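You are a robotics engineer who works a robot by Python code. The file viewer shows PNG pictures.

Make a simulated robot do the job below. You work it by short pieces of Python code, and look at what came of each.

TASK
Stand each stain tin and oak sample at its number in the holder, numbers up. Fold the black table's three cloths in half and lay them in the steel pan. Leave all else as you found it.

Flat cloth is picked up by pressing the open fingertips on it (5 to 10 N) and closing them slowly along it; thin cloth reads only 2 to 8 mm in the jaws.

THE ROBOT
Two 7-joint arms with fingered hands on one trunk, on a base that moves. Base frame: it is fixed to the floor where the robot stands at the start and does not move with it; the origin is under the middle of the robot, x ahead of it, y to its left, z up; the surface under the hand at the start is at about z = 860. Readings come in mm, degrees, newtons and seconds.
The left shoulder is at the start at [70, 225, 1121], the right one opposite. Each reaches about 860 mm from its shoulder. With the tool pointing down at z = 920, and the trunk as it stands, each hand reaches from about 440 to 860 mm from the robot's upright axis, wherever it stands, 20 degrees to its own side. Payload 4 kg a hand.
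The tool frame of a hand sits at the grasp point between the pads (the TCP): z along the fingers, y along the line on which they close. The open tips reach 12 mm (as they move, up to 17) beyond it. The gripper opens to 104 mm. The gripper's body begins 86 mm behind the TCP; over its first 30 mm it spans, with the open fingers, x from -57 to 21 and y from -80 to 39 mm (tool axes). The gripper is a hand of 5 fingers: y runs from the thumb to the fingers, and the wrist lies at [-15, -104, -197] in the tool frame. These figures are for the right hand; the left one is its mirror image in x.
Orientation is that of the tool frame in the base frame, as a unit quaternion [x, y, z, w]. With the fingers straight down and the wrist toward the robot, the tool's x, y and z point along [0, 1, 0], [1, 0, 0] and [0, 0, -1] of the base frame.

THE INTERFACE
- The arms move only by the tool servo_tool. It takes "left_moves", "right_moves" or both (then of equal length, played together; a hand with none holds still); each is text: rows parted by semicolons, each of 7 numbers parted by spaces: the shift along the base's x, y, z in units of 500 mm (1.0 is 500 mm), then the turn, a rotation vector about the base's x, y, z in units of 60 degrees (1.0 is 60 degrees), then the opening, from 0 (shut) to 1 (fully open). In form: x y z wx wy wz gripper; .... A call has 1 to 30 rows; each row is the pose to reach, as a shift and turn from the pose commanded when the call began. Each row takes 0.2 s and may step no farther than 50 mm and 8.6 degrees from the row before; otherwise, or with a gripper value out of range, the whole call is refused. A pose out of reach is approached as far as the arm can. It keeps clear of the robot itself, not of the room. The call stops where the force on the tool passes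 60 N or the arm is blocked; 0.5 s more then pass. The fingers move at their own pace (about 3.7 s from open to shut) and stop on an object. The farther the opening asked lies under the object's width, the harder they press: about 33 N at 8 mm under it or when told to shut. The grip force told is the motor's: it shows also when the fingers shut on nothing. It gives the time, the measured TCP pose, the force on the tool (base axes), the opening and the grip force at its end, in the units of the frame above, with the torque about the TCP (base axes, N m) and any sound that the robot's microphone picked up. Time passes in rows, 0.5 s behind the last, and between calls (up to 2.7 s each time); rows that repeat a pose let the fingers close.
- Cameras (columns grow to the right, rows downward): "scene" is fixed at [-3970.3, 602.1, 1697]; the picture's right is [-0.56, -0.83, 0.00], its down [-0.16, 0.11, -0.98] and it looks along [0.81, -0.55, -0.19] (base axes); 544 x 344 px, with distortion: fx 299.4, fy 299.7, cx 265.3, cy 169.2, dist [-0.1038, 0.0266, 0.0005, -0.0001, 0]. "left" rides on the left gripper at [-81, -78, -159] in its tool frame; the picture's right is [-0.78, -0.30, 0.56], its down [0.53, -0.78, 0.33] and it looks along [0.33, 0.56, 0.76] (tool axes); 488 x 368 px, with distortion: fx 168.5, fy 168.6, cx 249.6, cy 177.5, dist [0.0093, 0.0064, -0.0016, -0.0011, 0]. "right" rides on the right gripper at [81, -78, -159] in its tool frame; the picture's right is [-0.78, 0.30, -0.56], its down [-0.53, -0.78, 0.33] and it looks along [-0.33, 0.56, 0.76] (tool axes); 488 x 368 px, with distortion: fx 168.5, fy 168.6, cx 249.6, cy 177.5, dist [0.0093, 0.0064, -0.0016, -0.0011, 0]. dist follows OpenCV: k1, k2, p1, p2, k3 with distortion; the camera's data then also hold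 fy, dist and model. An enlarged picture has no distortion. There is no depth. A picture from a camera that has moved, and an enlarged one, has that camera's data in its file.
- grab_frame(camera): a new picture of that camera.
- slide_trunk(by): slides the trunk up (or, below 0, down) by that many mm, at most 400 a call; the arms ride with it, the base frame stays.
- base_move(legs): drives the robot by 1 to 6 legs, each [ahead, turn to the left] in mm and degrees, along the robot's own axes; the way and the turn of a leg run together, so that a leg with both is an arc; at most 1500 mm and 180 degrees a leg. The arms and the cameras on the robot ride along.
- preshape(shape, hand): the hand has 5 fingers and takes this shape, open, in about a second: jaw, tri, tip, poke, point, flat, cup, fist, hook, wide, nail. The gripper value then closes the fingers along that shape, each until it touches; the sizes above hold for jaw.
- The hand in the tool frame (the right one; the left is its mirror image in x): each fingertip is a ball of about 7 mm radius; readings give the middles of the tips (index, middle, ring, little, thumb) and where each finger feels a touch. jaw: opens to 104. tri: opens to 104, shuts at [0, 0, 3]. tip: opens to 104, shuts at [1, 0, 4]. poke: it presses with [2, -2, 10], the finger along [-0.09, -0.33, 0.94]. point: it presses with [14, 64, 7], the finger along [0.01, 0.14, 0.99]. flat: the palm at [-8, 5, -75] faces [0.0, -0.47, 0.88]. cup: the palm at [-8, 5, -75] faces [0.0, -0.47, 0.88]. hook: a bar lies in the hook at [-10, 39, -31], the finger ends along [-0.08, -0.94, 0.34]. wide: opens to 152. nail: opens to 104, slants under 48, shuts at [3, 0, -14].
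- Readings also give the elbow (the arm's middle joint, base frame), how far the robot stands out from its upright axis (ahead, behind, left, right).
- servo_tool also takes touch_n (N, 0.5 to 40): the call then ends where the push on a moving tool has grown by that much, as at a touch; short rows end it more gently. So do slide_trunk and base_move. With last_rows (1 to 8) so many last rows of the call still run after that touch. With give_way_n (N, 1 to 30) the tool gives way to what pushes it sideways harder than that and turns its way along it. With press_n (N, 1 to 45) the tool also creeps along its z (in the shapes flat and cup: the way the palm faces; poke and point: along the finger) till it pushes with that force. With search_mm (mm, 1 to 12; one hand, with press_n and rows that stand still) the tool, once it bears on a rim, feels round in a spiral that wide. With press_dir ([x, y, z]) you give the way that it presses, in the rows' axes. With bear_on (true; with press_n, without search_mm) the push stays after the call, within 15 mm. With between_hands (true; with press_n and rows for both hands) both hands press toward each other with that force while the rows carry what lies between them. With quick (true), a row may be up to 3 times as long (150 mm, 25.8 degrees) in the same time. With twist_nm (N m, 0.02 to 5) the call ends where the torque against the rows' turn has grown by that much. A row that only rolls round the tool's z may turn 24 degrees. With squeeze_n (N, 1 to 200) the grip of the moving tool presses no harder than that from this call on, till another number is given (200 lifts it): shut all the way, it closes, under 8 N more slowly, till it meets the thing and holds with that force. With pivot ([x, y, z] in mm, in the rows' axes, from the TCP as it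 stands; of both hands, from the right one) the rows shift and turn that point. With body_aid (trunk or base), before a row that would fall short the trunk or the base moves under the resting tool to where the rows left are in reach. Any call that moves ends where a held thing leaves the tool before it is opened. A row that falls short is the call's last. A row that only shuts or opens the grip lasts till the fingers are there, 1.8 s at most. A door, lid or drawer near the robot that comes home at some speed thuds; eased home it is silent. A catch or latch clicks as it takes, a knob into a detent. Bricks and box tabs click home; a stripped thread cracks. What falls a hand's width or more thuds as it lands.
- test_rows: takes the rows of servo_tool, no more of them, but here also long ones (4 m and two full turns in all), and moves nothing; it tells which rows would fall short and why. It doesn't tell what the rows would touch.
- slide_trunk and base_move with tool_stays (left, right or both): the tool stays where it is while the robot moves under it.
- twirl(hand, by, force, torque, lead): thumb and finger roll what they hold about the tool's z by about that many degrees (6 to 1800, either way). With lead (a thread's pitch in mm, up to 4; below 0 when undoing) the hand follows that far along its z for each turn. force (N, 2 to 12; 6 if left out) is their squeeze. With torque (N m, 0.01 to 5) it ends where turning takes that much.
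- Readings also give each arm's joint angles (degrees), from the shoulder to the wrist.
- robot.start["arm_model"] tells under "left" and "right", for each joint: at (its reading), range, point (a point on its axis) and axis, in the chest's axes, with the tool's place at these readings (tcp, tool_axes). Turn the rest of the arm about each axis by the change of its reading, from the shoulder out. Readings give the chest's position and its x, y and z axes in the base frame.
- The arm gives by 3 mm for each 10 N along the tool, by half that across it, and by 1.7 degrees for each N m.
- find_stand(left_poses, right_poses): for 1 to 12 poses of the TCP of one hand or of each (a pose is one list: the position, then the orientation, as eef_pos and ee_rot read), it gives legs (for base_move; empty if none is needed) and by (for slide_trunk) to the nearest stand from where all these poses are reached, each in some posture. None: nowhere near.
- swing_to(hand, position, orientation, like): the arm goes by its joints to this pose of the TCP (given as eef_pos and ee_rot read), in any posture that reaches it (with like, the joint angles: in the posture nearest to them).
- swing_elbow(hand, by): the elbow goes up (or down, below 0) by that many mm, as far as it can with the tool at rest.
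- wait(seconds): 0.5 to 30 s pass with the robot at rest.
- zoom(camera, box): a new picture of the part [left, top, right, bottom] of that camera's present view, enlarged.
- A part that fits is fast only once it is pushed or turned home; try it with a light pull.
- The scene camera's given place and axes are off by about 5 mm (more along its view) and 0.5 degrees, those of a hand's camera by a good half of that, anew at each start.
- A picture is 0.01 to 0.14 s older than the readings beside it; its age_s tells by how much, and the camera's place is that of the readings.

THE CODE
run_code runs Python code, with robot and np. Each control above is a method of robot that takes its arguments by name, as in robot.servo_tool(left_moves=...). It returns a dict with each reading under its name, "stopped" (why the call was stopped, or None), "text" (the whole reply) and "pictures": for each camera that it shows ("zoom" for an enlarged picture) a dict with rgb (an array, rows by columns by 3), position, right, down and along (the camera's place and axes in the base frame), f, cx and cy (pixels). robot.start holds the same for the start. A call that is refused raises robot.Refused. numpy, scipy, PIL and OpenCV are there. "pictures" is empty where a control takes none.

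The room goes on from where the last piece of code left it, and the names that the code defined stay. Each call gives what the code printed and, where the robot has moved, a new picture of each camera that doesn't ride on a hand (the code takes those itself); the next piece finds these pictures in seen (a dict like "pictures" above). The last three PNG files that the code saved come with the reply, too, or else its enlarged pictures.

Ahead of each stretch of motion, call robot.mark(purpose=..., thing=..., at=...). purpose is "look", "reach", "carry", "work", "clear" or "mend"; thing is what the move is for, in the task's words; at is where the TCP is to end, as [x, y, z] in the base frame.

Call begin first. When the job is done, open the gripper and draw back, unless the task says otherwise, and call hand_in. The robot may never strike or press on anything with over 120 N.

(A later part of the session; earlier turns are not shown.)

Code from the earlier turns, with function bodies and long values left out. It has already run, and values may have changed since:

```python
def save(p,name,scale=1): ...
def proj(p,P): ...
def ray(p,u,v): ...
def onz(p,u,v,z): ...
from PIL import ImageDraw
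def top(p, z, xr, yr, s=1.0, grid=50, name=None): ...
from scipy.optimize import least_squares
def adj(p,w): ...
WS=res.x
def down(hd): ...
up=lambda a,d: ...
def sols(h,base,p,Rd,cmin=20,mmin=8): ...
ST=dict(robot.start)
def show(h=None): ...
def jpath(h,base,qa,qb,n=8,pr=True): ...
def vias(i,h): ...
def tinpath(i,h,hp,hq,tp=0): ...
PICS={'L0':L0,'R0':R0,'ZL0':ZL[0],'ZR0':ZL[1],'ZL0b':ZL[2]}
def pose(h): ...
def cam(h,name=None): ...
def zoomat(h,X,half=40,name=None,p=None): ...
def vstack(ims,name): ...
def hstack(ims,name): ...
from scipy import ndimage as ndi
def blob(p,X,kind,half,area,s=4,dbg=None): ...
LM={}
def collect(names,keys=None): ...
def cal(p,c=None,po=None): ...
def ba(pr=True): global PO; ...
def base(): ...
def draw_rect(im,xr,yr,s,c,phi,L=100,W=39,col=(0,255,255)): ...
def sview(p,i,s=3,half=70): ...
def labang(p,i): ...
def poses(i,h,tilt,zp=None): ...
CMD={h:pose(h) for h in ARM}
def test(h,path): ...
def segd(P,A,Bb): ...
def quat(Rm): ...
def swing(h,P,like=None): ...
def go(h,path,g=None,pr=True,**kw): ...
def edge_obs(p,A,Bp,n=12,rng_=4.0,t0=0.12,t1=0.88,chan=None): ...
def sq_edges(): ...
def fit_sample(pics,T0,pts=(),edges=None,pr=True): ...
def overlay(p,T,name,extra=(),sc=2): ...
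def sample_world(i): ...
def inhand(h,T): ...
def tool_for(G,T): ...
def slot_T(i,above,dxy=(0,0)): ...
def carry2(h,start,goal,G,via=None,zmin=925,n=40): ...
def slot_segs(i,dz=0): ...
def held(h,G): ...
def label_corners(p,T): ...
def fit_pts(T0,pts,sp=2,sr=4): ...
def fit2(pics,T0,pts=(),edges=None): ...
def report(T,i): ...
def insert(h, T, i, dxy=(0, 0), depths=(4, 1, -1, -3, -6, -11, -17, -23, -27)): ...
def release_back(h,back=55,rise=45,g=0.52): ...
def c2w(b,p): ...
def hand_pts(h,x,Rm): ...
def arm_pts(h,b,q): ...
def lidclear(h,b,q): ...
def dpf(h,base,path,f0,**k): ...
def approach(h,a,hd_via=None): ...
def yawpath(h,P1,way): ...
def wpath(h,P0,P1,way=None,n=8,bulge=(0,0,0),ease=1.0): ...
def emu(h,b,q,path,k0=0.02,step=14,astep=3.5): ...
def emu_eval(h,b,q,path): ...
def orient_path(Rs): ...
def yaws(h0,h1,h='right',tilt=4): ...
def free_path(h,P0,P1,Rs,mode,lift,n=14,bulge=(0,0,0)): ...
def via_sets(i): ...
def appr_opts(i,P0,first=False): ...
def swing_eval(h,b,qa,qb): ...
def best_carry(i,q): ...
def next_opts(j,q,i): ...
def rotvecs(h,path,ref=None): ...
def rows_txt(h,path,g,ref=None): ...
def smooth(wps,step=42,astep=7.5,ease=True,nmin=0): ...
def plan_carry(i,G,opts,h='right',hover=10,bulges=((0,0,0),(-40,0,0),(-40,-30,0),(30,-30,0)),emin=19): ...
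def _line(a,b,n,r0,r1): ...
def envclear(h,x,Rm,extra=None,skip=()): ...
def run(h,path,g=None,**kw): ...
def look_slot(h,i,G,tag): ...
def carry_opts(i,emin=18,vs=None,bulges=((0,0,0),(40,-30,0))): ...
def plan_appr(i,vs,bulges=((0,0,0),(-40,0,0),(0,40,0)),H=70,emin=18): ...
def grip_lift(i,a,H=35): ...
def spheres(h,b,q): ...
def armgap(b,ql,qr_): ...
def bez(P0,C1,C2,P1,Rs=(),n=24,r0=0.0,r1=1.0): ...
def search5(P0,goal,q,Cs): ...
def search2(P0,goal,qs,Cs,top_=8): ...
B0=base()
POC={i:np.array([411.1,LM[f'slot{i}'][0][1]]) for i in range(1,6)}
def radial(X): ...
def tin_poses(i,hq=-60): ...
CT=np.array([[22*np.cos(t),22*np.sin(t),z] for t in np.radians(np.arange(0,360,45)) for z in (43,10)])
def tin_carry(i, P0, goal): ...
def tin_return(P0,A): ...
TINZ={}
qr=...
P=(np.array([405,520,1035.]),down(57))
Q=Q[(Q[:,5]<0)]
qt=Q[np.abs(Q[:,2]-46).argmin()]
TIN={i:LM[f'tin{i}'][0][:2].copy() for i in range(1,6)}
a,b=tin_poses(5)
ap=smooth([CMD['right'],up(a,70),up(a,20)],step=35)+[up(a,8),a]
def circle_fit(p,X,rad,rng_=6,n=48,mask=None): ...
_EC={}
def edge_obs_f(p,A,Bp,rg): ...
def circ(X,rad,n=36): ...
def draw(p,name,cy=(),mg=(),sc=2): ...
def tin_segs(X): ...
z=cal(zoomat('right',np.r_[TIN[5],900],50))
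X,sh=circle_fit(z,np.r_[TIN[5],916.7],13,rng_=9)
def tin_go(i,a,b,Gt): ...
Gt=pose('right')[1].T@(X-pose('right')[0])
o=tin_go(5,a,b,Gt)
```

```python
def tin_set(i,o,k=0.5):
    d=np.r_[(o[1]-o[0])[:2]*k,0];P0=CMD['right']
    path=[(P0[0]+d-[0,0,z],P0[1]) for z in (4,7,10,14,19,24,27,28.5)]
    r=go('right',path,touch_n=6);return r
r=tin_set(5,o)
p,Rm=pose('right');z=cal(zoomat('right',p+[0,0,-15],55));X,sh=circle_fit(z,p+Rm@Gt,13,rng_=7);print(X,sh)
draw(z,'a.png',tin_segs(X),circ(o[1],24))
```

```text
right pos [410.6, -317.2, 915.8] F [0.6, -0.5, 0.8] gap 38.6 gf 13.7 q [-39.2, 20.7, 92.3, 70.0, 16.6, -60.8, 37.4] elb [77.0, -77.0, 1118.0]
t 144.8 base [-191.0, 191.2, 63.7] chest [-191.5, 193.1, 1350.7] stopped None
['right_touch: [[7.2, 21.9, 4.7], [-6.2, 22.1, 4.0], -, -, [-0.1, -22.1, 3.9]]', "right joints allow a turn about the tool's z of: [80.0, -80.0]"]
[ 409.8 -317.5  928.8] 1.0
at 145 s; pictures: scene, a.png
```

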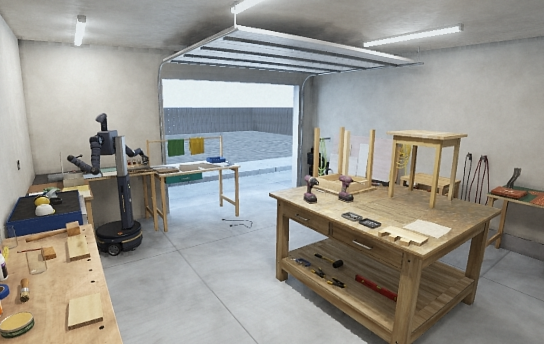

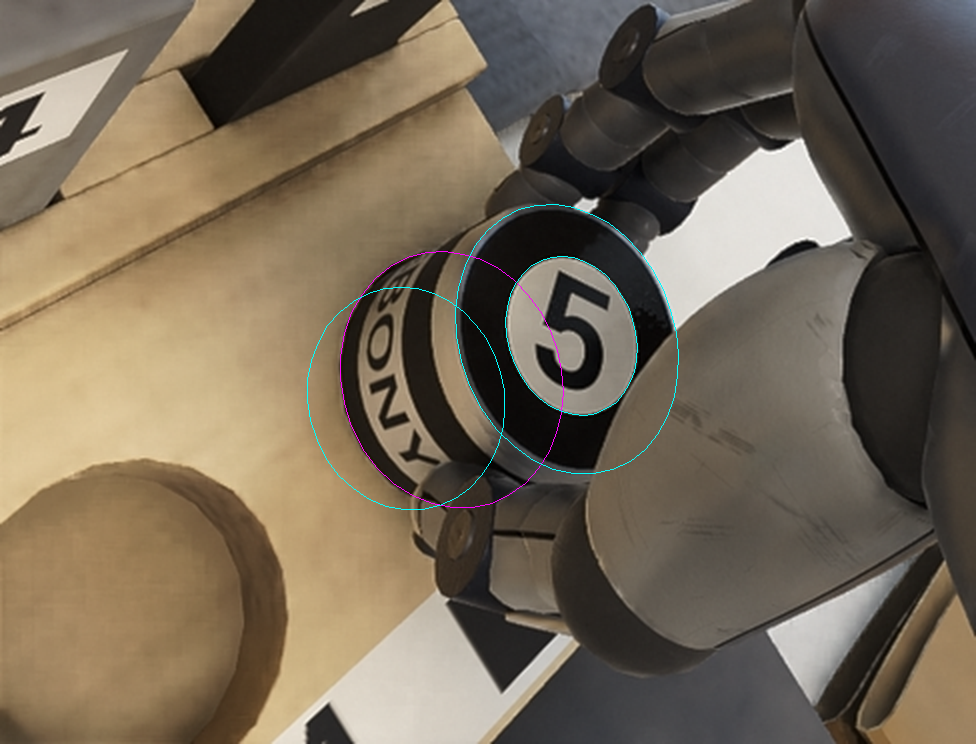

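```python
def tin_release(i):
    P0=CMD['right'];robot.mark(purpose='clear',thing=f'stain tin {i}',at=[float(x) for x in P0[0]+[0,0,35]])
    go('right',[P0,P0,P0,up(P0,6),up(P0,20),up(P0,35)],0.58,pr=False)
    TIN[i]=POC[i].copy();TINZ[i]=929
def tin_fetch(i):
    a,b=tin_poses(i);b=(b[0]+[0,0,0.5],b[1])
    ap=smooth([CMD['right']]+tin_return(CMD['right'],up(a,60))+[up(a,22)],step=45,astep=7)+[up(a,8),a]
    t=test('right',ap);cl=[round(envclear('right',*P,skip=(i,))) for P in ap];print(len(ap),t,cl)
    if not t.startswith('every') or min(cl[1:])<12: return None
    robot.mark(purpose='reach',thing=f'stain tin {i}',at=[float(x) for x in a[0]])
    r=run('right',ap,0.63)
    if r['stopped']: return None
    r=go('right',[a,a],0.25,squeeze_n=14)
    z=cal(zoomat('right',np.r_[TIN[i],900],50));X,sh=circle_fit(z,np.r_[TIN[i],916.7],13,rng_=9);Gt=pose('right')[1].T@(X-pose('right')[0]);print(X,sh,Gt)
    draw(z,'b.png',tin_segs(X))
    if sh<0.7 or np.abs(Gt[:2]).max()>4 or not 33<ST['right_finger_gap']<46: return None
    return a,b,Gt
tin_release(5)
f_=tin_fetch(4)
if f_: a,b,Gt=f_;o=tin_go(4,a,b,Gt)
```

```text
19 every row is in reach [15, 24, 25, 27, 29, 31, 32, 40, 64, 102, 127, 124, 118, 110, 99, 72, 54, 40, 32]
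right pos [431.6, 317.1, 901.0] F [1.0, -0.1, -1.0] gap 64.5 gf 0.1 q [-14.7, 20.6, 26.1, 108.5, 10.2, -68.8, 25.5] elb [126.0, 45.0, 1050.0]
t 151.6 base [-191.0, 191.2, 63.7] chest [-190.9, 192.5, 1350.5] stopped None
["right joints allow a turn about the tool's z of: [200.0, -210.0]"]
right pos [431.9, 317.2, 901.1] F [0.0, 0.1, -1.0] gap 39.2 gf 14.0 q [-14.7, 20.6, 26.1, 108.5, 10.2, -68.8, 25.5] elb [126.0, 45.0, 1050.0]
t 153.1 base [-191.0, 191.2, 63.7] chest [-190.7, 192.7, 1350.5] stopped None
['right_touch: [[7.3, 21.9, 4.9], [-7.7, 20.6, 3.8], -, -, [-1.3, -23.0, 2.9]]', "right joints allow a turn about the tool's z of: [200.0, -210.0]"]
[431.3 315.9 916.7] 0.875 [ -0.9  -1.1 -15.6]
16 every row is in reach [28, 68, 76, 80, 83, 84, 83, 72, 39, 27, 28, 25, 23, 21, 18, 8]
right pos [411.8, -248.8, 939.3] F [0.8, -2.1, -3.2] gap 38.9 gf 13.8 q [-39.6, 16.1, 86.6, 86.9, 15.0, -71.6, 47.0] elb [52.0, -72.0, 1110.0]
t 156.9 base [-191.0, 191.2, 63.7] chest [-191.0, 192.7, 1350.7] stopped None
['right_touch: [[7.6, 21.7, 3.7], [-7.7, 21.4, 4.4], -, -, [-0.9, -22.8, 2.5]]', "right joints allow a turn about the tool's z of: [110.0, -120.0]"]
tin [ 409.5 -248.3  954.9] 0.85 pocket [ 409.4 -248.   890.5] 0.5 diff [0.09, -0.24]
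at 157 s; pictures: scene, b.png, a.png
```

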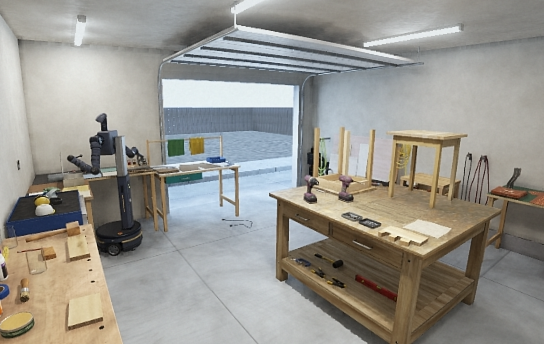

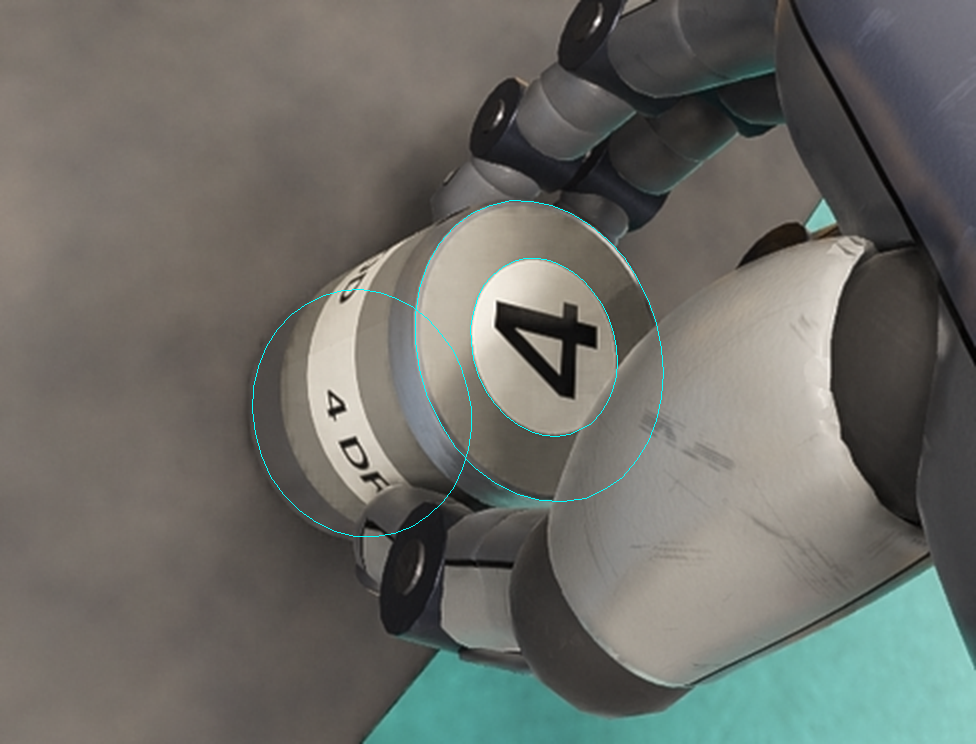

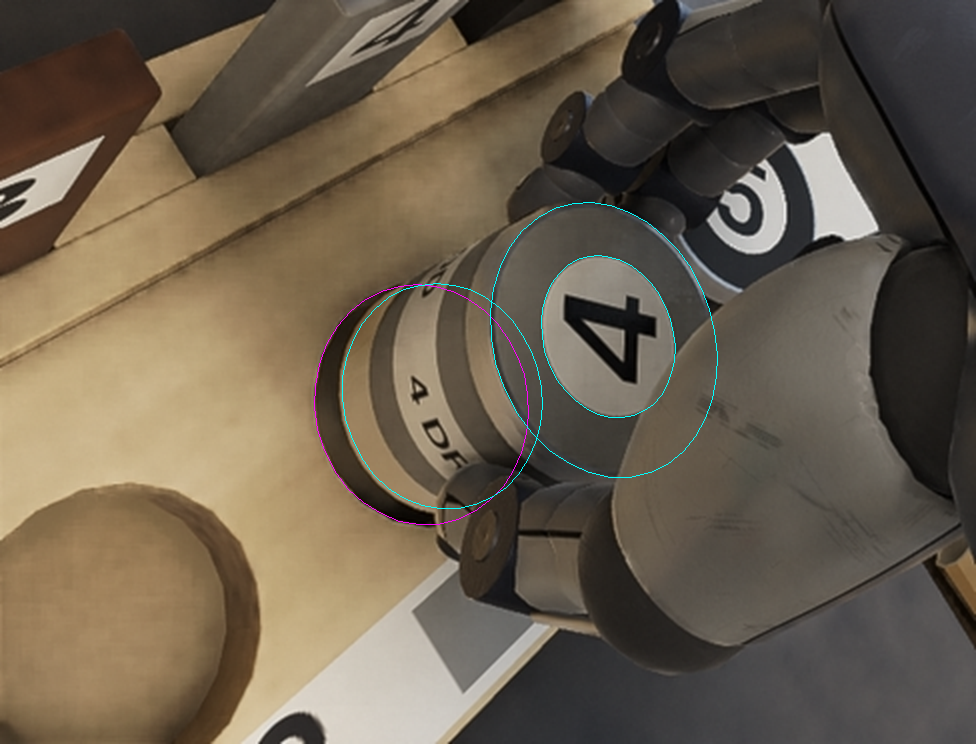

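```python
def tin_set(i,o,k=0.5):
    d=np.r_[(o[1]-o[0])[:2]*k,0];P0=CMD['right'];D=o[0][2]-928.3
    path=[(P0[0]+d-[0,0,z],P0[1]) for z in (4,7,10,14,19,D-3,D-1,D)]
    r=go('right',path,touch_n=6)
    if not r['stopped']: CMD['right']=path[-1]
    return r,pose('right')[0][2]-Gt[2]
CMD['right']=(pose('right')[0],CMD['right'][1])
r,zt=tin_set(4,o);print('top',zt)
if zt<931:
    tin_release(4);CMD['right']=(pose('right')[0],CMD['right'][1])
    f_=tin_fetch(3)
    if f_: a,b,Gt=f_;o=tin_go(3,a,b,Gt)
```

```text
right pos [412.4, -248.1, 913.3] F [-1.3, -1.0, -0.9] gap 38.9 gf 14.4 q [-37.9, 15.8, 84.9, 83.7, 13.1, -67.9, 47.4] elb [54.0, -64.0, 1103.0]
t 158.8 base [-191.0, 191.2, 63.7] chest [-190.8, 192.5, 1350.7] stopped None
['right_touch: [[6.3, 21.6, 4.0], [-8.4, 21.3, 3.8], -, -, [-0.9, -22.5, 2.7]]', "right joints allow a turn about the tool's z of: [100.0, -110.0]"]
top 928.8982396785343
21 every row is in reach [13, 20, 20, 19, 18, 16, 38, 79, 111, 127, 127, 126, 124, 111, 87, 74, 73, 61, 54, 40, 32]
right pos [565.6, 492.7, 903.6] F [0.0, -1.1, -1.4] gap 64.3 gf 0.0 q [27.5, 32.6, 1.1, 59.0, 18.1, -55.6, 17.0] elb [266.0, 205.0, 1114.0]
t 165.9 base [-191.0, 191.2, 63.7] chest [-190.5, 193.0, 1350.8] stopped None
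["right joints allow a turn about the tool's z of: [70.0, -50.0]"]
right pos [565.4, 492.3, 903.7] F [2.6, -0.7, -1.3] gap 37.8 gf 13.5 q [27.4, 32.6, 1.1, 59.1, 18.1, -55.6, 17.1] elb [266.0, 205.0, 1113.0]
t 167.4 base [-191.0, 191.2, 63.7] chest [-190.6, 192.7, 1350.8] stopped None
['right_touch: [[8.3, 20.5, 3.8], [-6.7, 20.4, 3.5], -, -, [1.6, -23.5, 2.3]]', "right joints allow a turn about the tool's z of: [70.0, -50.0]"]
[563.7 493.4 916.7] 1.0 [  1.9  -0.9 -13. ]
19 every row is in reach [27, 64, 68, 62, 74, 82, 83, 84, 83, 82, 81, 71, 34, 15, 19, 20, 21, 19, 8]
right pos [409.6, -179.8, 942.0] F [0.8, 0.4, -3.6] gap 37.5 gf 14.0 q [-38.2, 13.1, 79.6, 98.8, 10.6, -79.0, 55.7] elb [39.0, -60.0, 1099.0]
t 171.7 base [-191.0, 191.2, 63.7] chest [-190.8, 192.7, 1350.6] stopped None
['right_touch: [[8.5, 21.0, 3.6], [-6.0, 20.8, 3.8], -, -, [2.4, -23.2, 3.0]]', "right joints allow a turn about the tool's z of: [160.0, -200.0]"]
tin [ 409.7 -177.9  955. ] 1.0 pocket [ 410.1 -178.1  890.5] 0.56 diff [-0.37, 0.12]
at 172 s; pictures: scene, b.png, a.png
```

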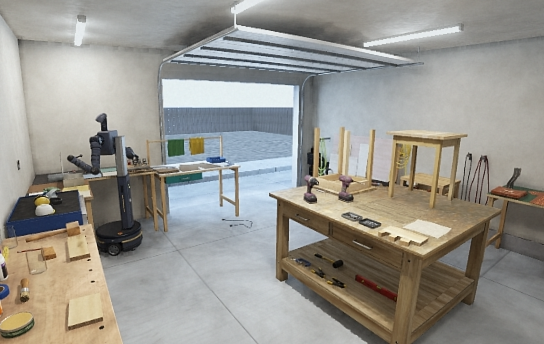

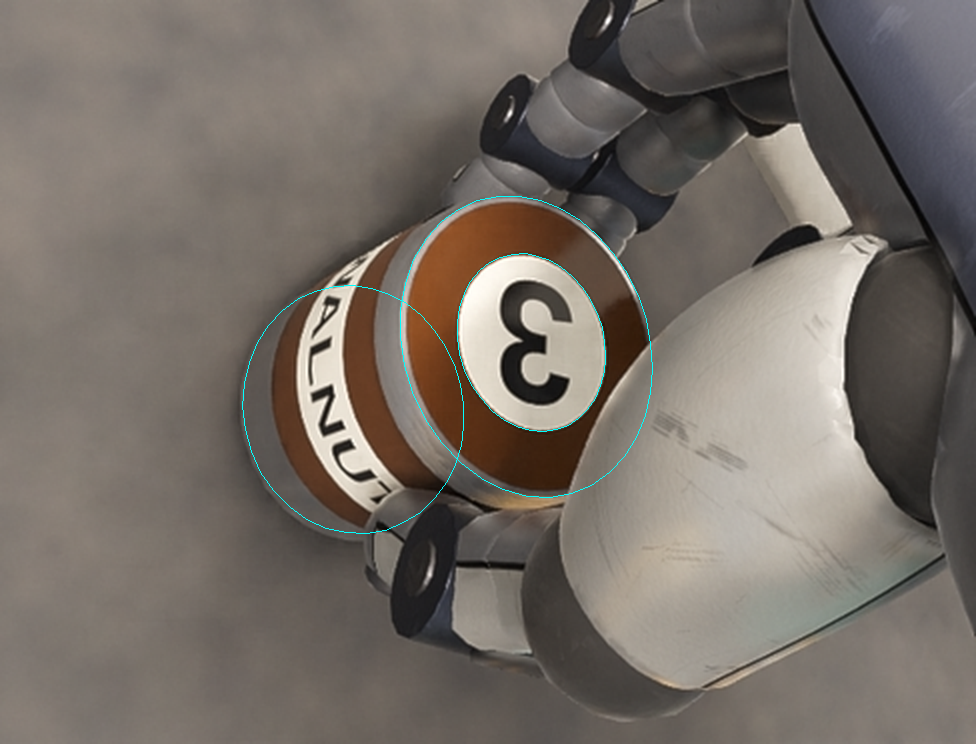

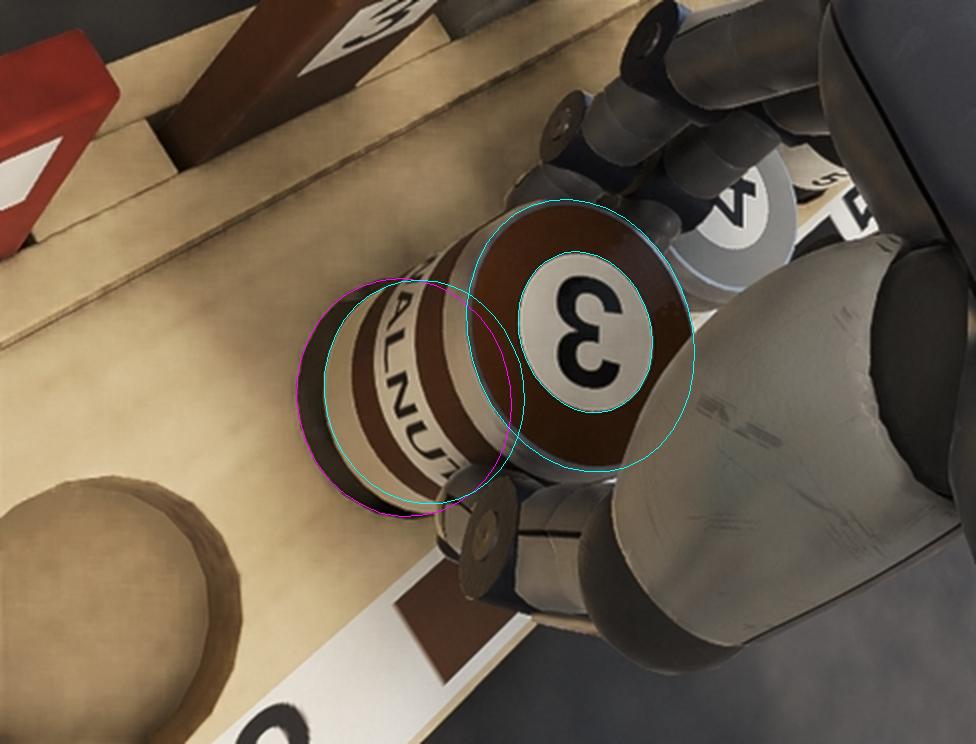

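```python
o=(o[0]+[-1.2,2.1,0],o[1])
r,zt=tin_set(3,o);print('top',zt)
if zt<931:
    tin_release(3);CMD['right']=(pose('right')[0],CMD['right'][1])
    f_=tin_fetch(2)
    if f_: a,b,Gt=f_;o=tin_go(2,a,b,Gt)
```

```text
right pos [410.6, -180.8, 916.1] F [-0.6, -1.0, -0.7] gap 37.5 gf 13.7 q [-36.7, 12.4, 78.0, 95.3, 8.7, -75.0, 56.1] elb [39.0, -53.0, 1093.0]
t 173.5 base [-191.0, 191.2, 63.7] chest [-190.8, 192.5, 1350.6] stopped None
['right_touch: [[8.2, 20.7, 4.0], [-6.1, 21.2, 4.1], -, -, [1.5, -24.4, 2.1]]', "right joints allow a turn about the tool's z of: [140.0, -160.0]"]
top 929.0879191033206
22 every row is in reach [16, 25, 26, 28, 35, 60, 99, 125, 126, 127, 127, 115, 82, 65, 61, 62, 72, 95, 71, 54, 40, 32]
right pos [424.4, 604.5, 903.8] F [2.0, -1.8, -0.6] gap 65.3 gf 0.1 q [27.9, 23.3, -10.1, 69.9, 15.3, -60.2, 17.0] elb [227.0, 240.0, 1090.9]
t 180.8 base [-191.0, 191.2, 63.7] chest [-190.8, 192.9, 1350.8] stopped None
["right joints allow a turn about the tool's z of: [90.0, -70.0]"]
right pos [424.4, 604.4, 903.8] F [1.1, -1.4, -0.2] gap 38.1 gf 14.2 q [27.8, 23.3, -10.1, 69.9, 15.3, -60.2, 17.0] elb [227.0, 240.0, 1090.9]
t 182.5 base [-191.0, 191.2, 63.7] chest [-190.7, 192.8, 1350.8] stopped None
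['right_touch: [[8.2, 21.1, 4.3], [-6.4, 20.2, 3.7], -, -, [0.6, -24.4, 2.3]]', "right joints allow a turn about the tool's z of: [90.0, -70.0]"]
[422.8 604.3 916.7] 1.0 [  1.2  -1.2 -12.9]
20 every row is in reach [27, 68, 65, 29, 22, 24, 41, 80, 84, 83, 82, 80, 78, 66, 37, 24, 24, 21, 18, 8]
right pos [411.0, -109.4, 942.1] F [1.0, -1.7, -1.0] gap 37.5 gf 14.1 q [-35.8, 12.2, 71.7, 107.1, 5.7, -85.9, 63.7] elb [39.0, -47.0, 1089.0]
t 187.0 base [-191.0, 191.2, 63.7] chest [-190.9, 192.6, 1351.2] stopped None
['right_touch: [[8.2, 21.3, 4.1], [-7.9, 20.0, 4.1], -, -, [1.1, -24.3, 3.4]]', "right joints allow a turn about the tool's z of: [170.0, -230.0]"]
tin [ 410.5 -107.4  955. ] 1.0 pocket [ 409.9 -108.1  890.5] 0.51 diff [0.54, 0.66]
at 187 s; pictures: scene, b.png, a.png
```

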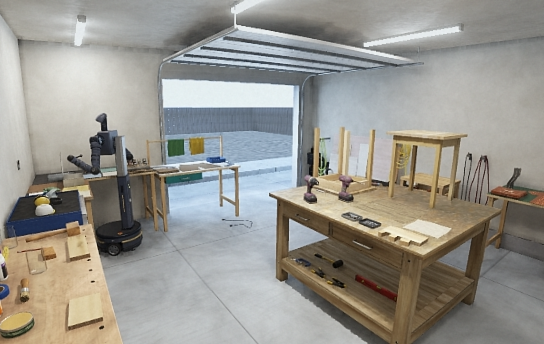

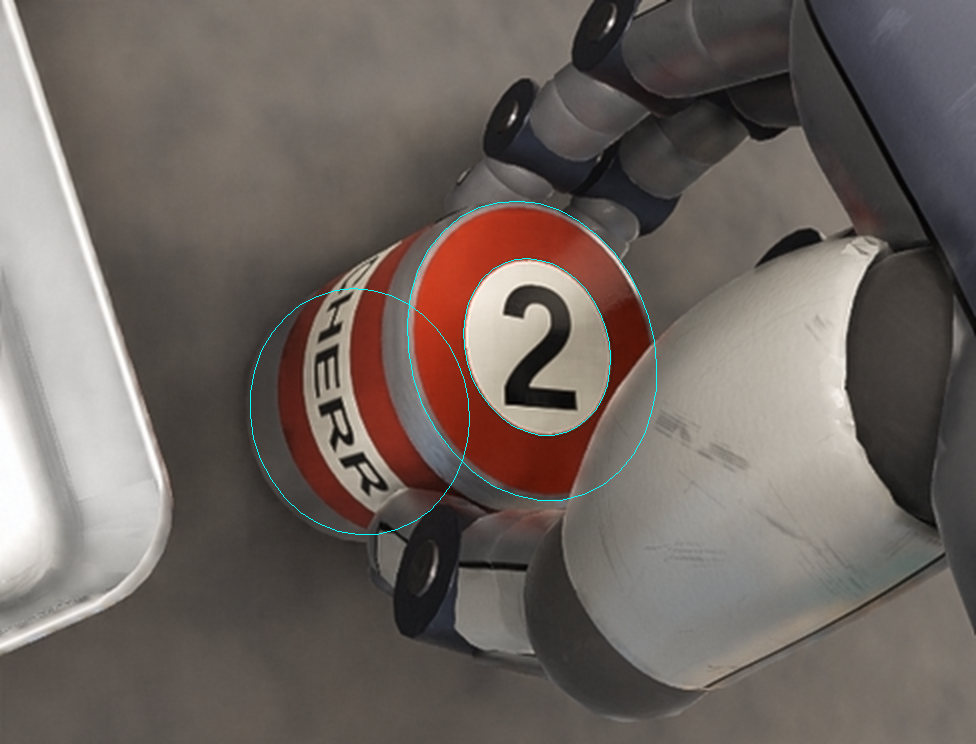

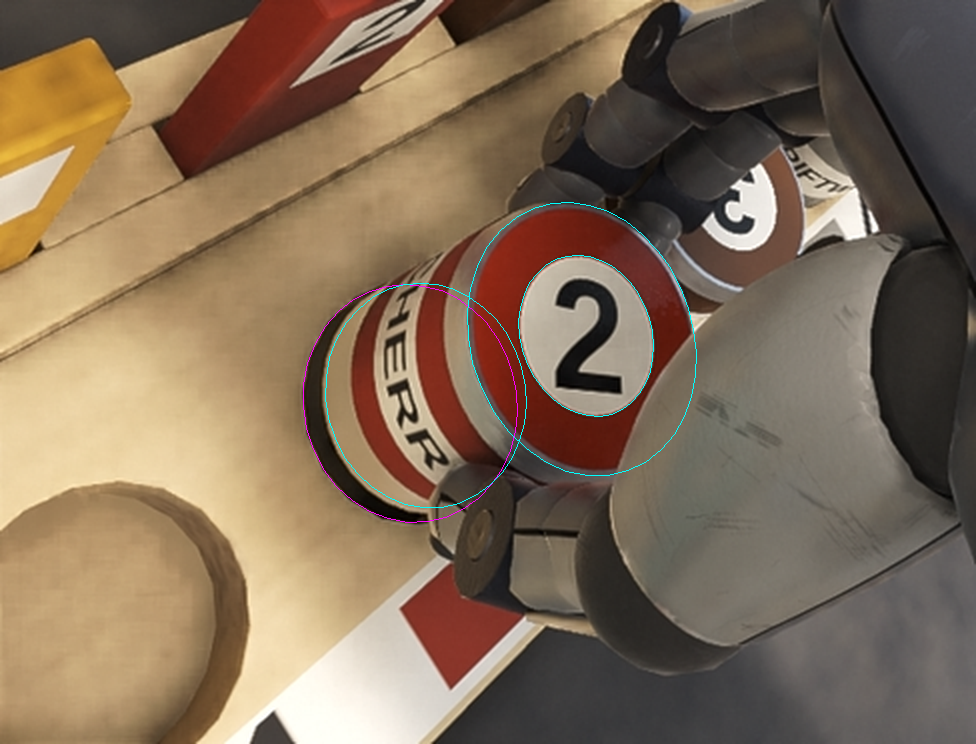

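```python
o=(o[0]+[0,0.6,0],o[1])
r,zt=tin_set(2,o,k=1.0);print('top',zt)
if zt<931:
    tin_release(2);CMD['right']=(pose('right')[0],CMD['right'][1])
    f_=tin_fetch(1)
    if f_: a,b,Gt=f_;o=tin_go(1,a,b,Gt)
```

```text
right pos [410.5, -110.7, 916.0] F [1.8, -0.8, -1.2] gap 37.3 gf 14.2 q [-34.6, 11.1, 70.0, 103.7, 3.7, -81.7, 64.3] elb [36.0, -40.0, 1084.0]
t 189.0 base [-191.0, 191.2, 63.7] chest [-191.2, 192.8, 1351.2] stopped None
['right_touch: [[6.5, 21.4, 4.3], [-6.8, 20.0, 4.1], -, -, [0.5, -24.3, 3.3]]', "right joints allow a turn about the tool's z of: [170.0, -230.0]"]
top 928.8888049504204
18 every row is in reach [17, 23, 26, 30, 52, 86, 119, 127, 127, 125, 121, 116, 108, 98, 72, 54, 40, 32]
right pos [439.1, 448.9, 903.3] F [1.1, -0.7, -1.9] gap 65.3 gf 0.1 q [2.7, 32.5, 3.2, 94.3, 15.9, -65.5, 29.2] elb [216.0, 104.0, 1074.0]
t 195.6 base [-191.0, 191.2, 63.7] chest [-190.8, 192.6, 1350.8] stopped None
["right joints allow a turn about the tool's z of: [160.0, -140.0]"]
right pos [439.2, 449.0, 903.6] F [1.6, -0.9, -0.5] gap 36.7 gf 14.1 q [2.7, 32.5, 3.3, 94.4, 15.8, -65.4, 29.2] elb [216.0, 104.0, 1074.0]
t 197.1 base [-191.0, 191.2, 63.7] chest [-190.8, 192.7, 1350.8] stopped None
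['right_touch: [[6.9, 20.9, 3.8], [-6.4, 21.0, 3.8], -, -, [0.4, -23.3, 3.0]]', "right joints allow a turn about the tool's z of: [160.0, -140.0]"]
[438.1 448.9 916.7] 0.9791666666666666 [  0.6  -1.  -13.1]
17 every row is in reach [27, 68, 75, 79, 81, 83, 84, 83, 82, 80, 77, 52, 34, 23, 21, 19, 8]
right pos [410.8, -39.3, 941.4] F [1.6, -1.3, -2.4] gap 36.2 gf 14.0 q [-32.0, 12.8, 62.9, 112.9, -0.2, -93.6, 70.4] elb [51.0, -30.0, 1077.0]
t 201.0 base [-191.0, 191.2, 63.7] chest [-190.8, 192.7, 1351.0] stopped None
['right_touch: [[7.9, 20.7, 4.0], [-7.0, 20.5, 4.9], -, -, [0.4, -23.5, 3.2]]', "right joints allow a turn about the tool's z of: [180.0, -250.0]"]
tin [410.1 -37.8 954.5] 1.0 pocket [410.1 -38.  890.5] 0.54 diff [0.02, 0.2]
at 201 s; pictures: scene, b.png, a.png
```

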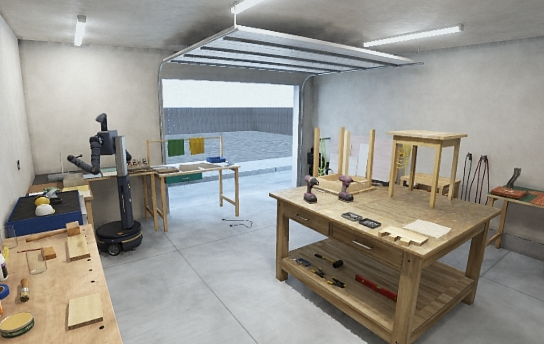

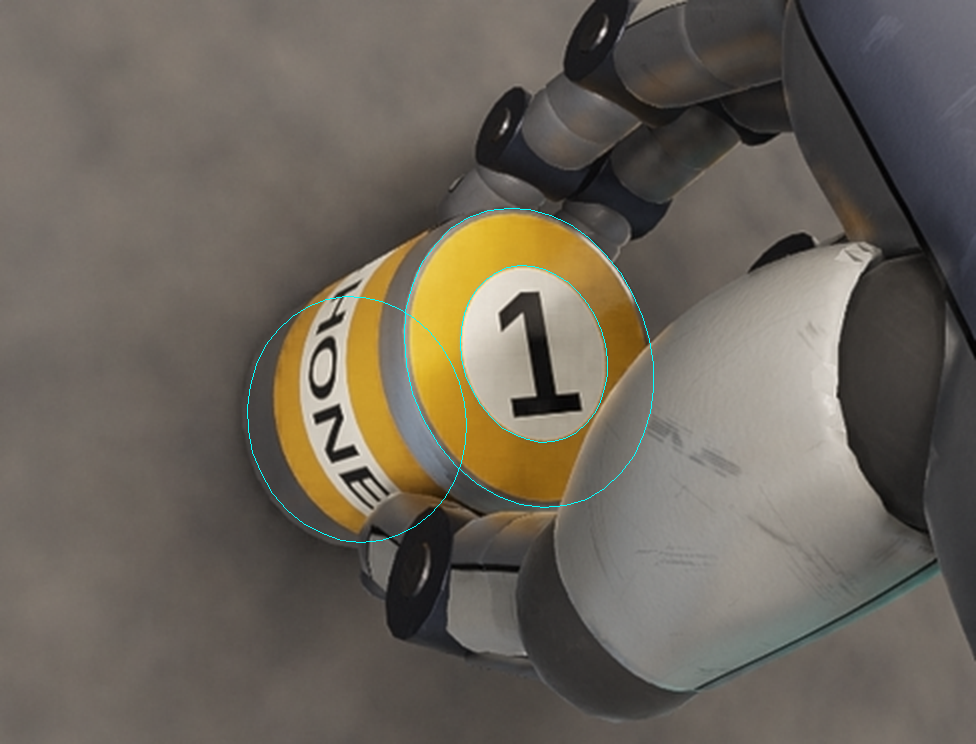

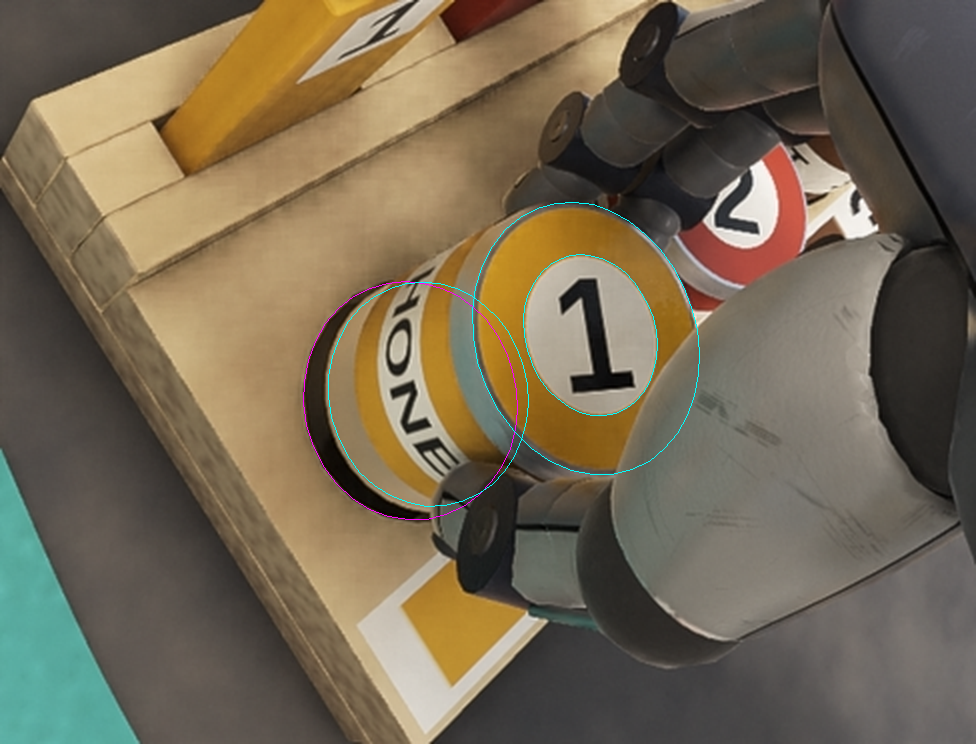

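```python
o=(o[0]+[0,0.6,0],o[1])
r,zt=tin_set(1,o,k=1.0);print('top',zt)
if zt<931:
    tin_release(1);CMD['right']=(pose('right')[0],CMD['right'][1])
show()
save(cam('left'),'l.png',2)
top(cal(PICS['R9']),904,(120,420),(540,940),2.5,grid=20,name='a.png')
top(cal(PICS['R5']),861.5,(20,660),(-40,600),1.6,grid=20,name='b.png')
```

```text
right pos [411.2, -40.5, 915.9] F [1.3, -2.1, -1.7] gap 36.2 gf 14.4 q [-31.2, 11.5, 61.3, 109.5, -1.9, -89.4, 71.2] elb [45.0, -24.0, 1073.0]
t 202.8 base [-191.0, 191.2, 63.7] chest [-190.9, 192.6, 1351.0] stopped None
['right_touch: [[7.2, 21.0, 3.6], [-7.1, 20.3, 4.0], -, -, [1.9, -23.0, 2.6]]', "right joints allow a turn about the tool's z of: [180.0, -250.0]"]
top 928.9897597927799
left pos [-117.7, 555.7, 1077.7] F [-2.2, 2.0, -0.6] gap 53.7 gf 0.1 q [-8.0, 24.5, 1.3, 128.4, -95.4, 72.5, 144.1] elb [-493.0, 398.0, 1051.0]
right pos [411.0, -40.3, 950.3] F [1.3, -0.3, -2.0] gap 62.1 gf 0.0 q [-32.4, 13.3, 63.6, 113.9, 0.5, -94.8, 70.0] elb [53.0, -33.0, 1079.0]
t 205.2 base [-191.1, 191.2, 63.7] chest [-190.9, 192.6, 1351.1] stopped None
at 205 s; pictures: scene, l.png, a.png, b.png
```

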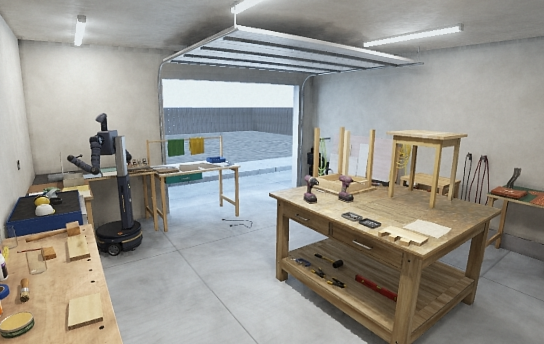

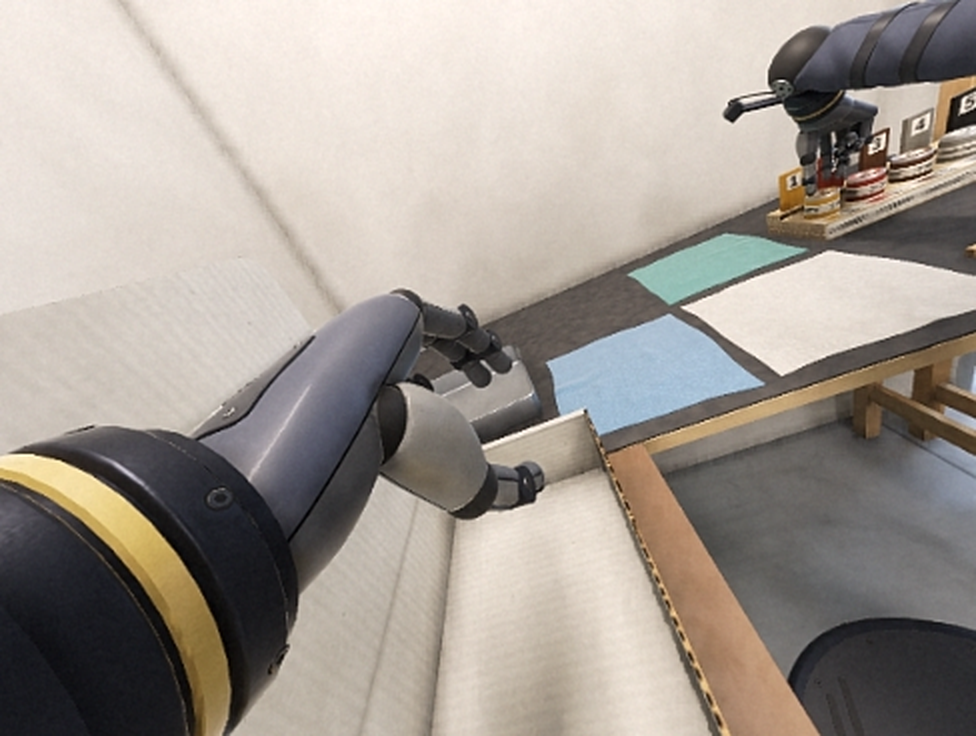

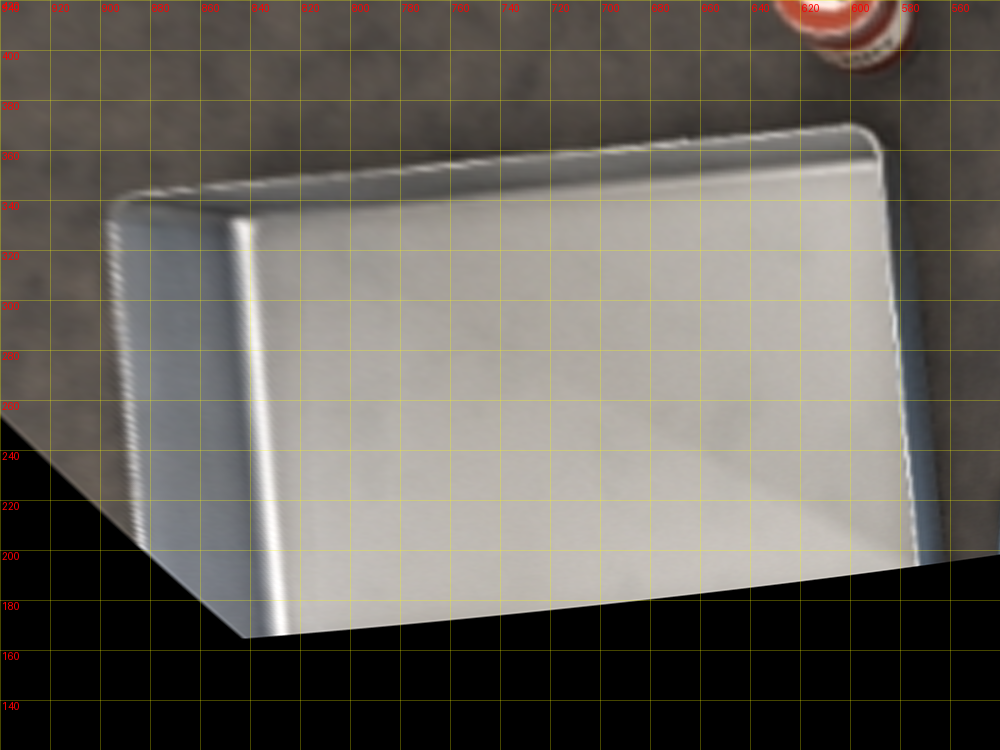

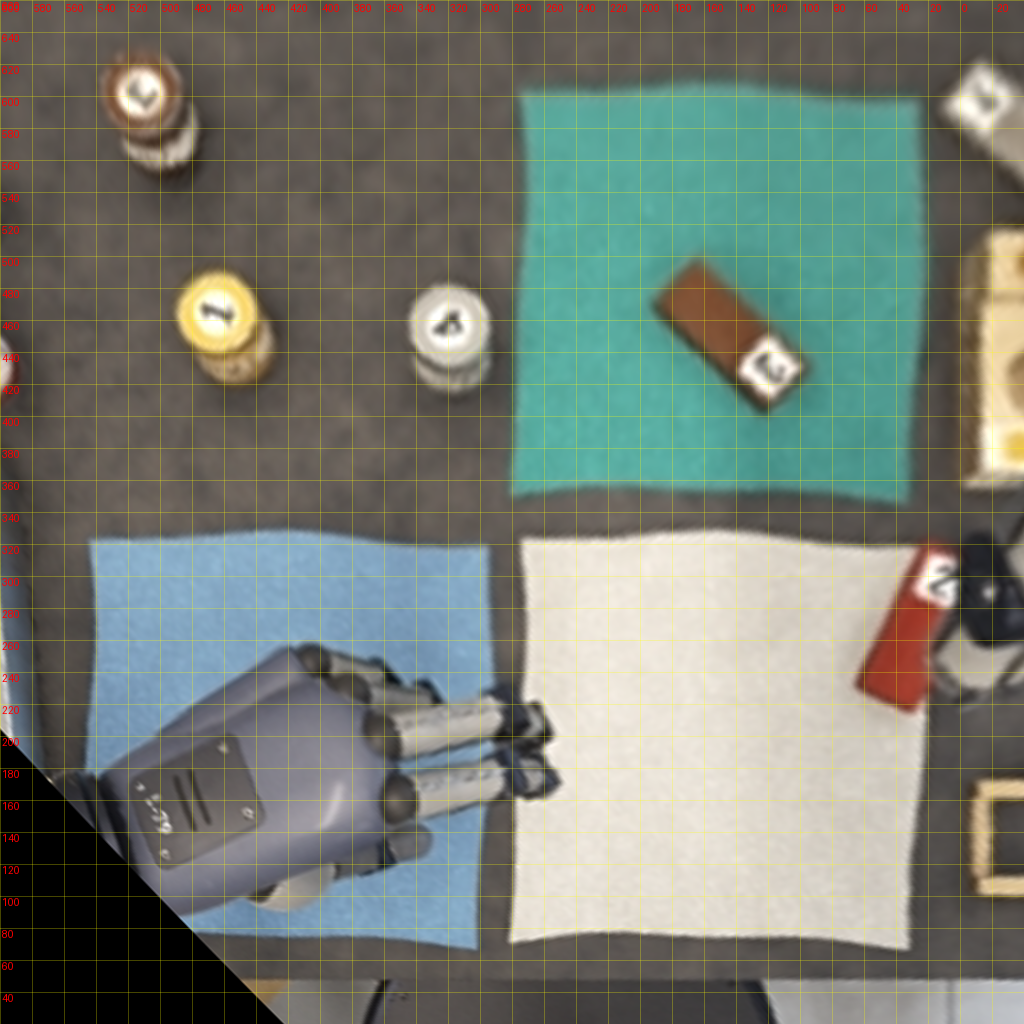

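```python
p8=cal(PICS['R8'])
def boxsegs(lo,hi):
    import itertools
    C=[np.array(c,float) for c in itertools.product(*zip(lo,hi))]
    return [(A,B) for A,B in itertools.combinations(C,2) if (A!=B).sum()==1]
draw(p8,'a.png',boxsegs([-45,480,0],[5,530,830])+boxsegs([-260,505,860],[30,715,947])+boxsegs([-260,705,947],[30,715,1250]),boxsegs([47,-366,830],[688,1050,860]),sc=3)
Z=robot.zoom(camera='scene',box=[60,160,160,250]);ZC=adj(Z['pictures']['zoom'],WS)
draw(ZC,'b.png',boxsegs([-45,480,0],[5,530,830]))
pl=cal(cam('left','L10'))
draw(pl,'c.png',boxsegs([-45,480,0],[5,530,830])+boxsegs([-260,505,860],[30,715,947])+boxsegs([-260,705,947],[30,715,1250]),boxsegs([47,-366,830],[688,1050,860]),sc=2)
```

```text
at 205 s; pictures: a.png, b.png, c.png
```

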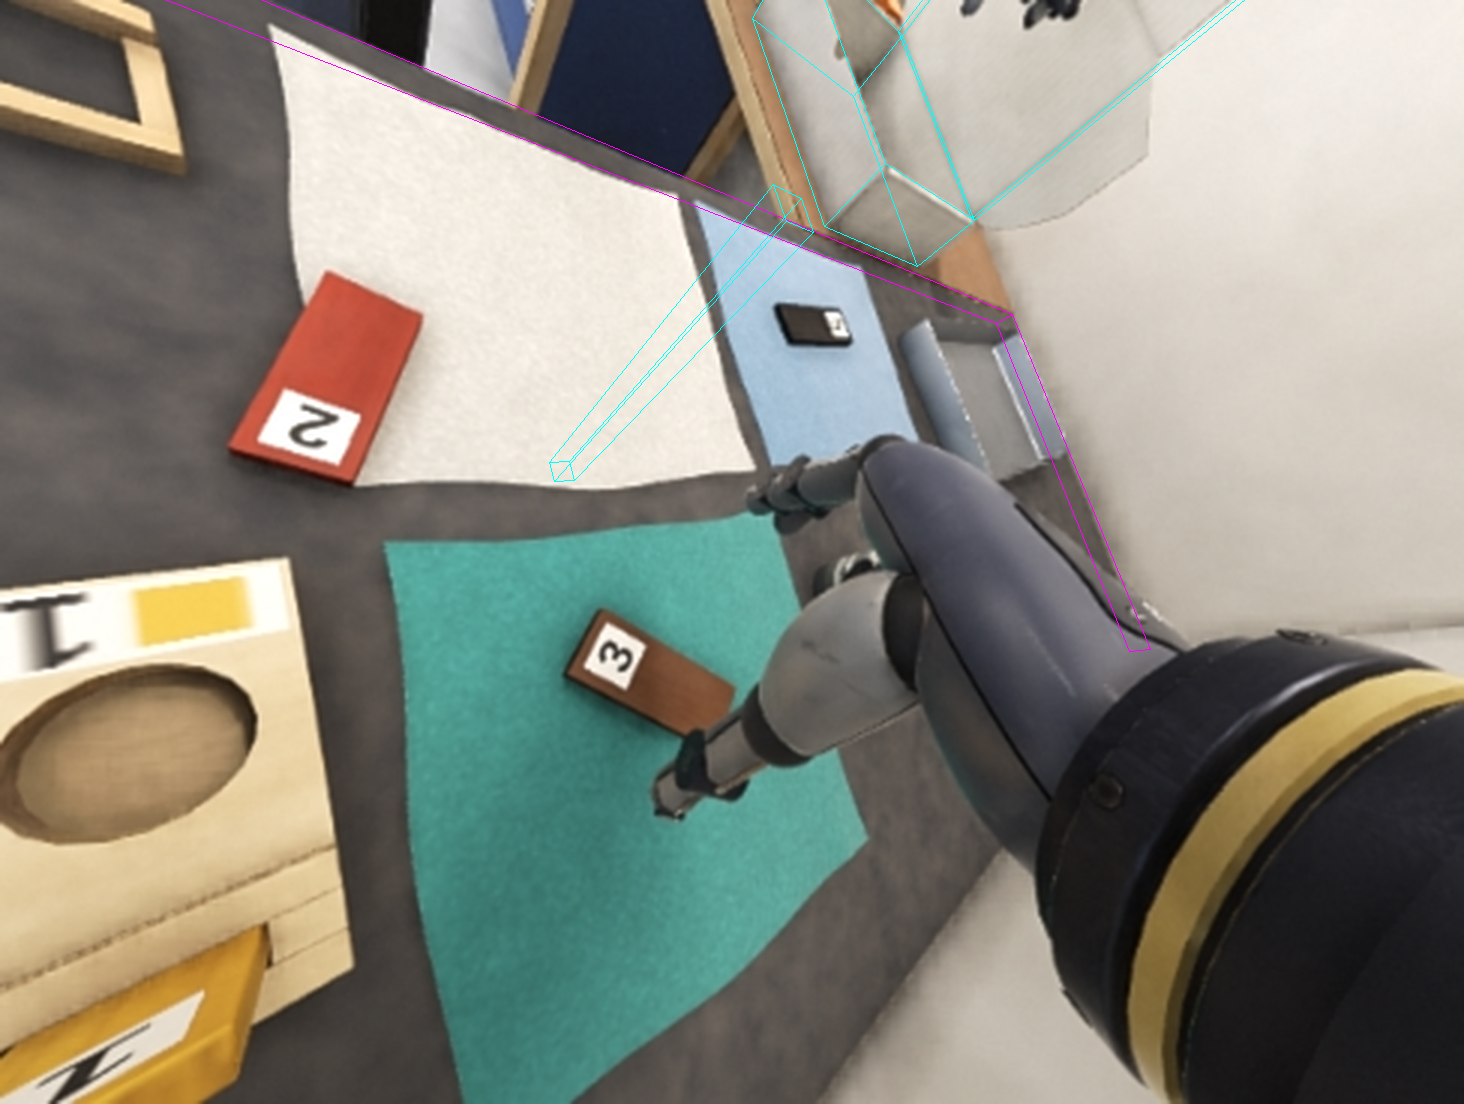

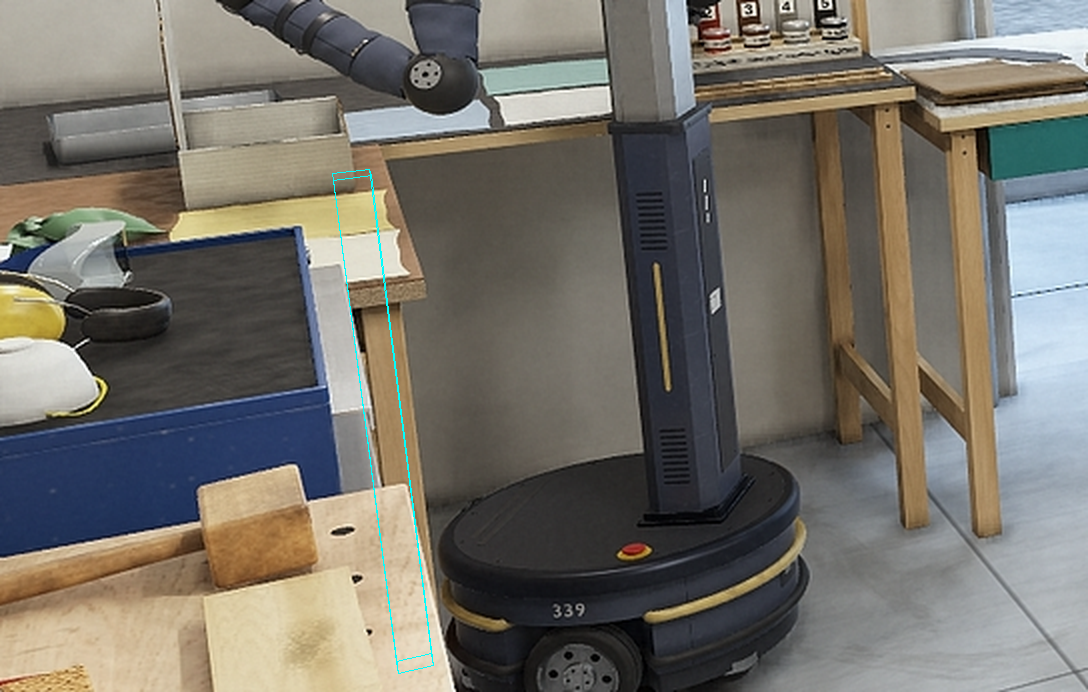

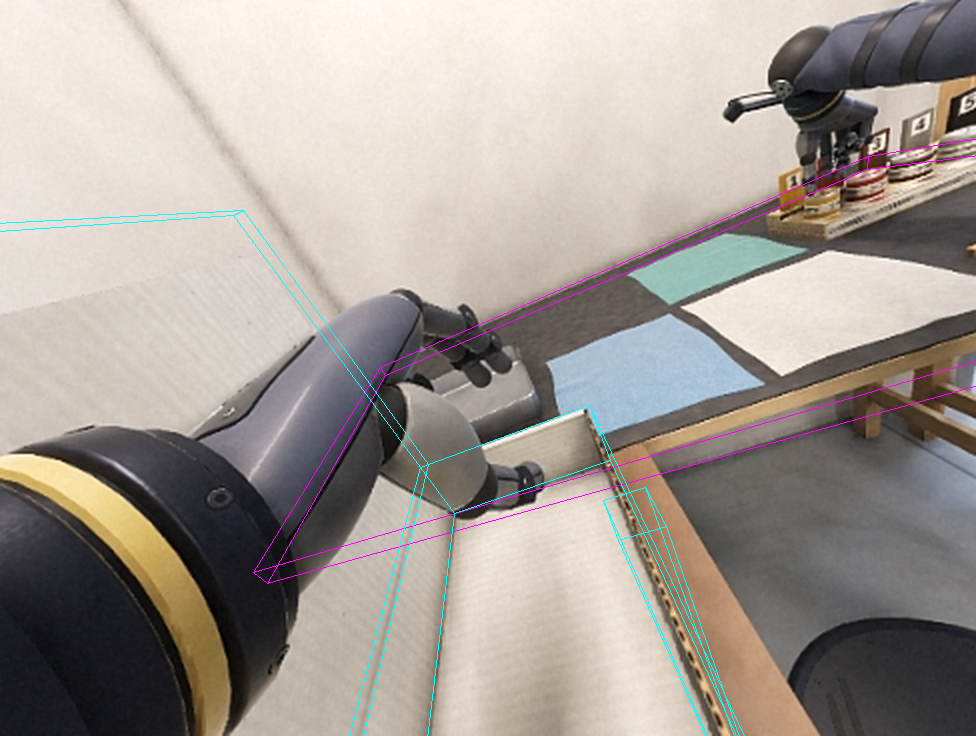

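```python
p=cam('right','R11');save(p,'r.png',2)
z=zoomat('left',[460,140,862],30);save(z,'a.png',2)
z=zoomat('left',[200,300,862],70);save(z,'b.png',2)
def ony(p,u,v,y):
    r=ray(p,u,v); return p['position']+r*(y-p['position'][1])/r[1]
for u,v in [(1150,70),(1150,155),(1060,215),(1000,230),(975,220)]: print(ony(p8,u/3,v/3,712).round())
```

```text
[  26.  712. 1137.]
[ 102.  712. 1114.]
[  97.  712. 1030.]
[ 66. 712. 970.]
[ 33. 712. 949.]
at 205 s; pictures: r.png, a.png, b.png
```

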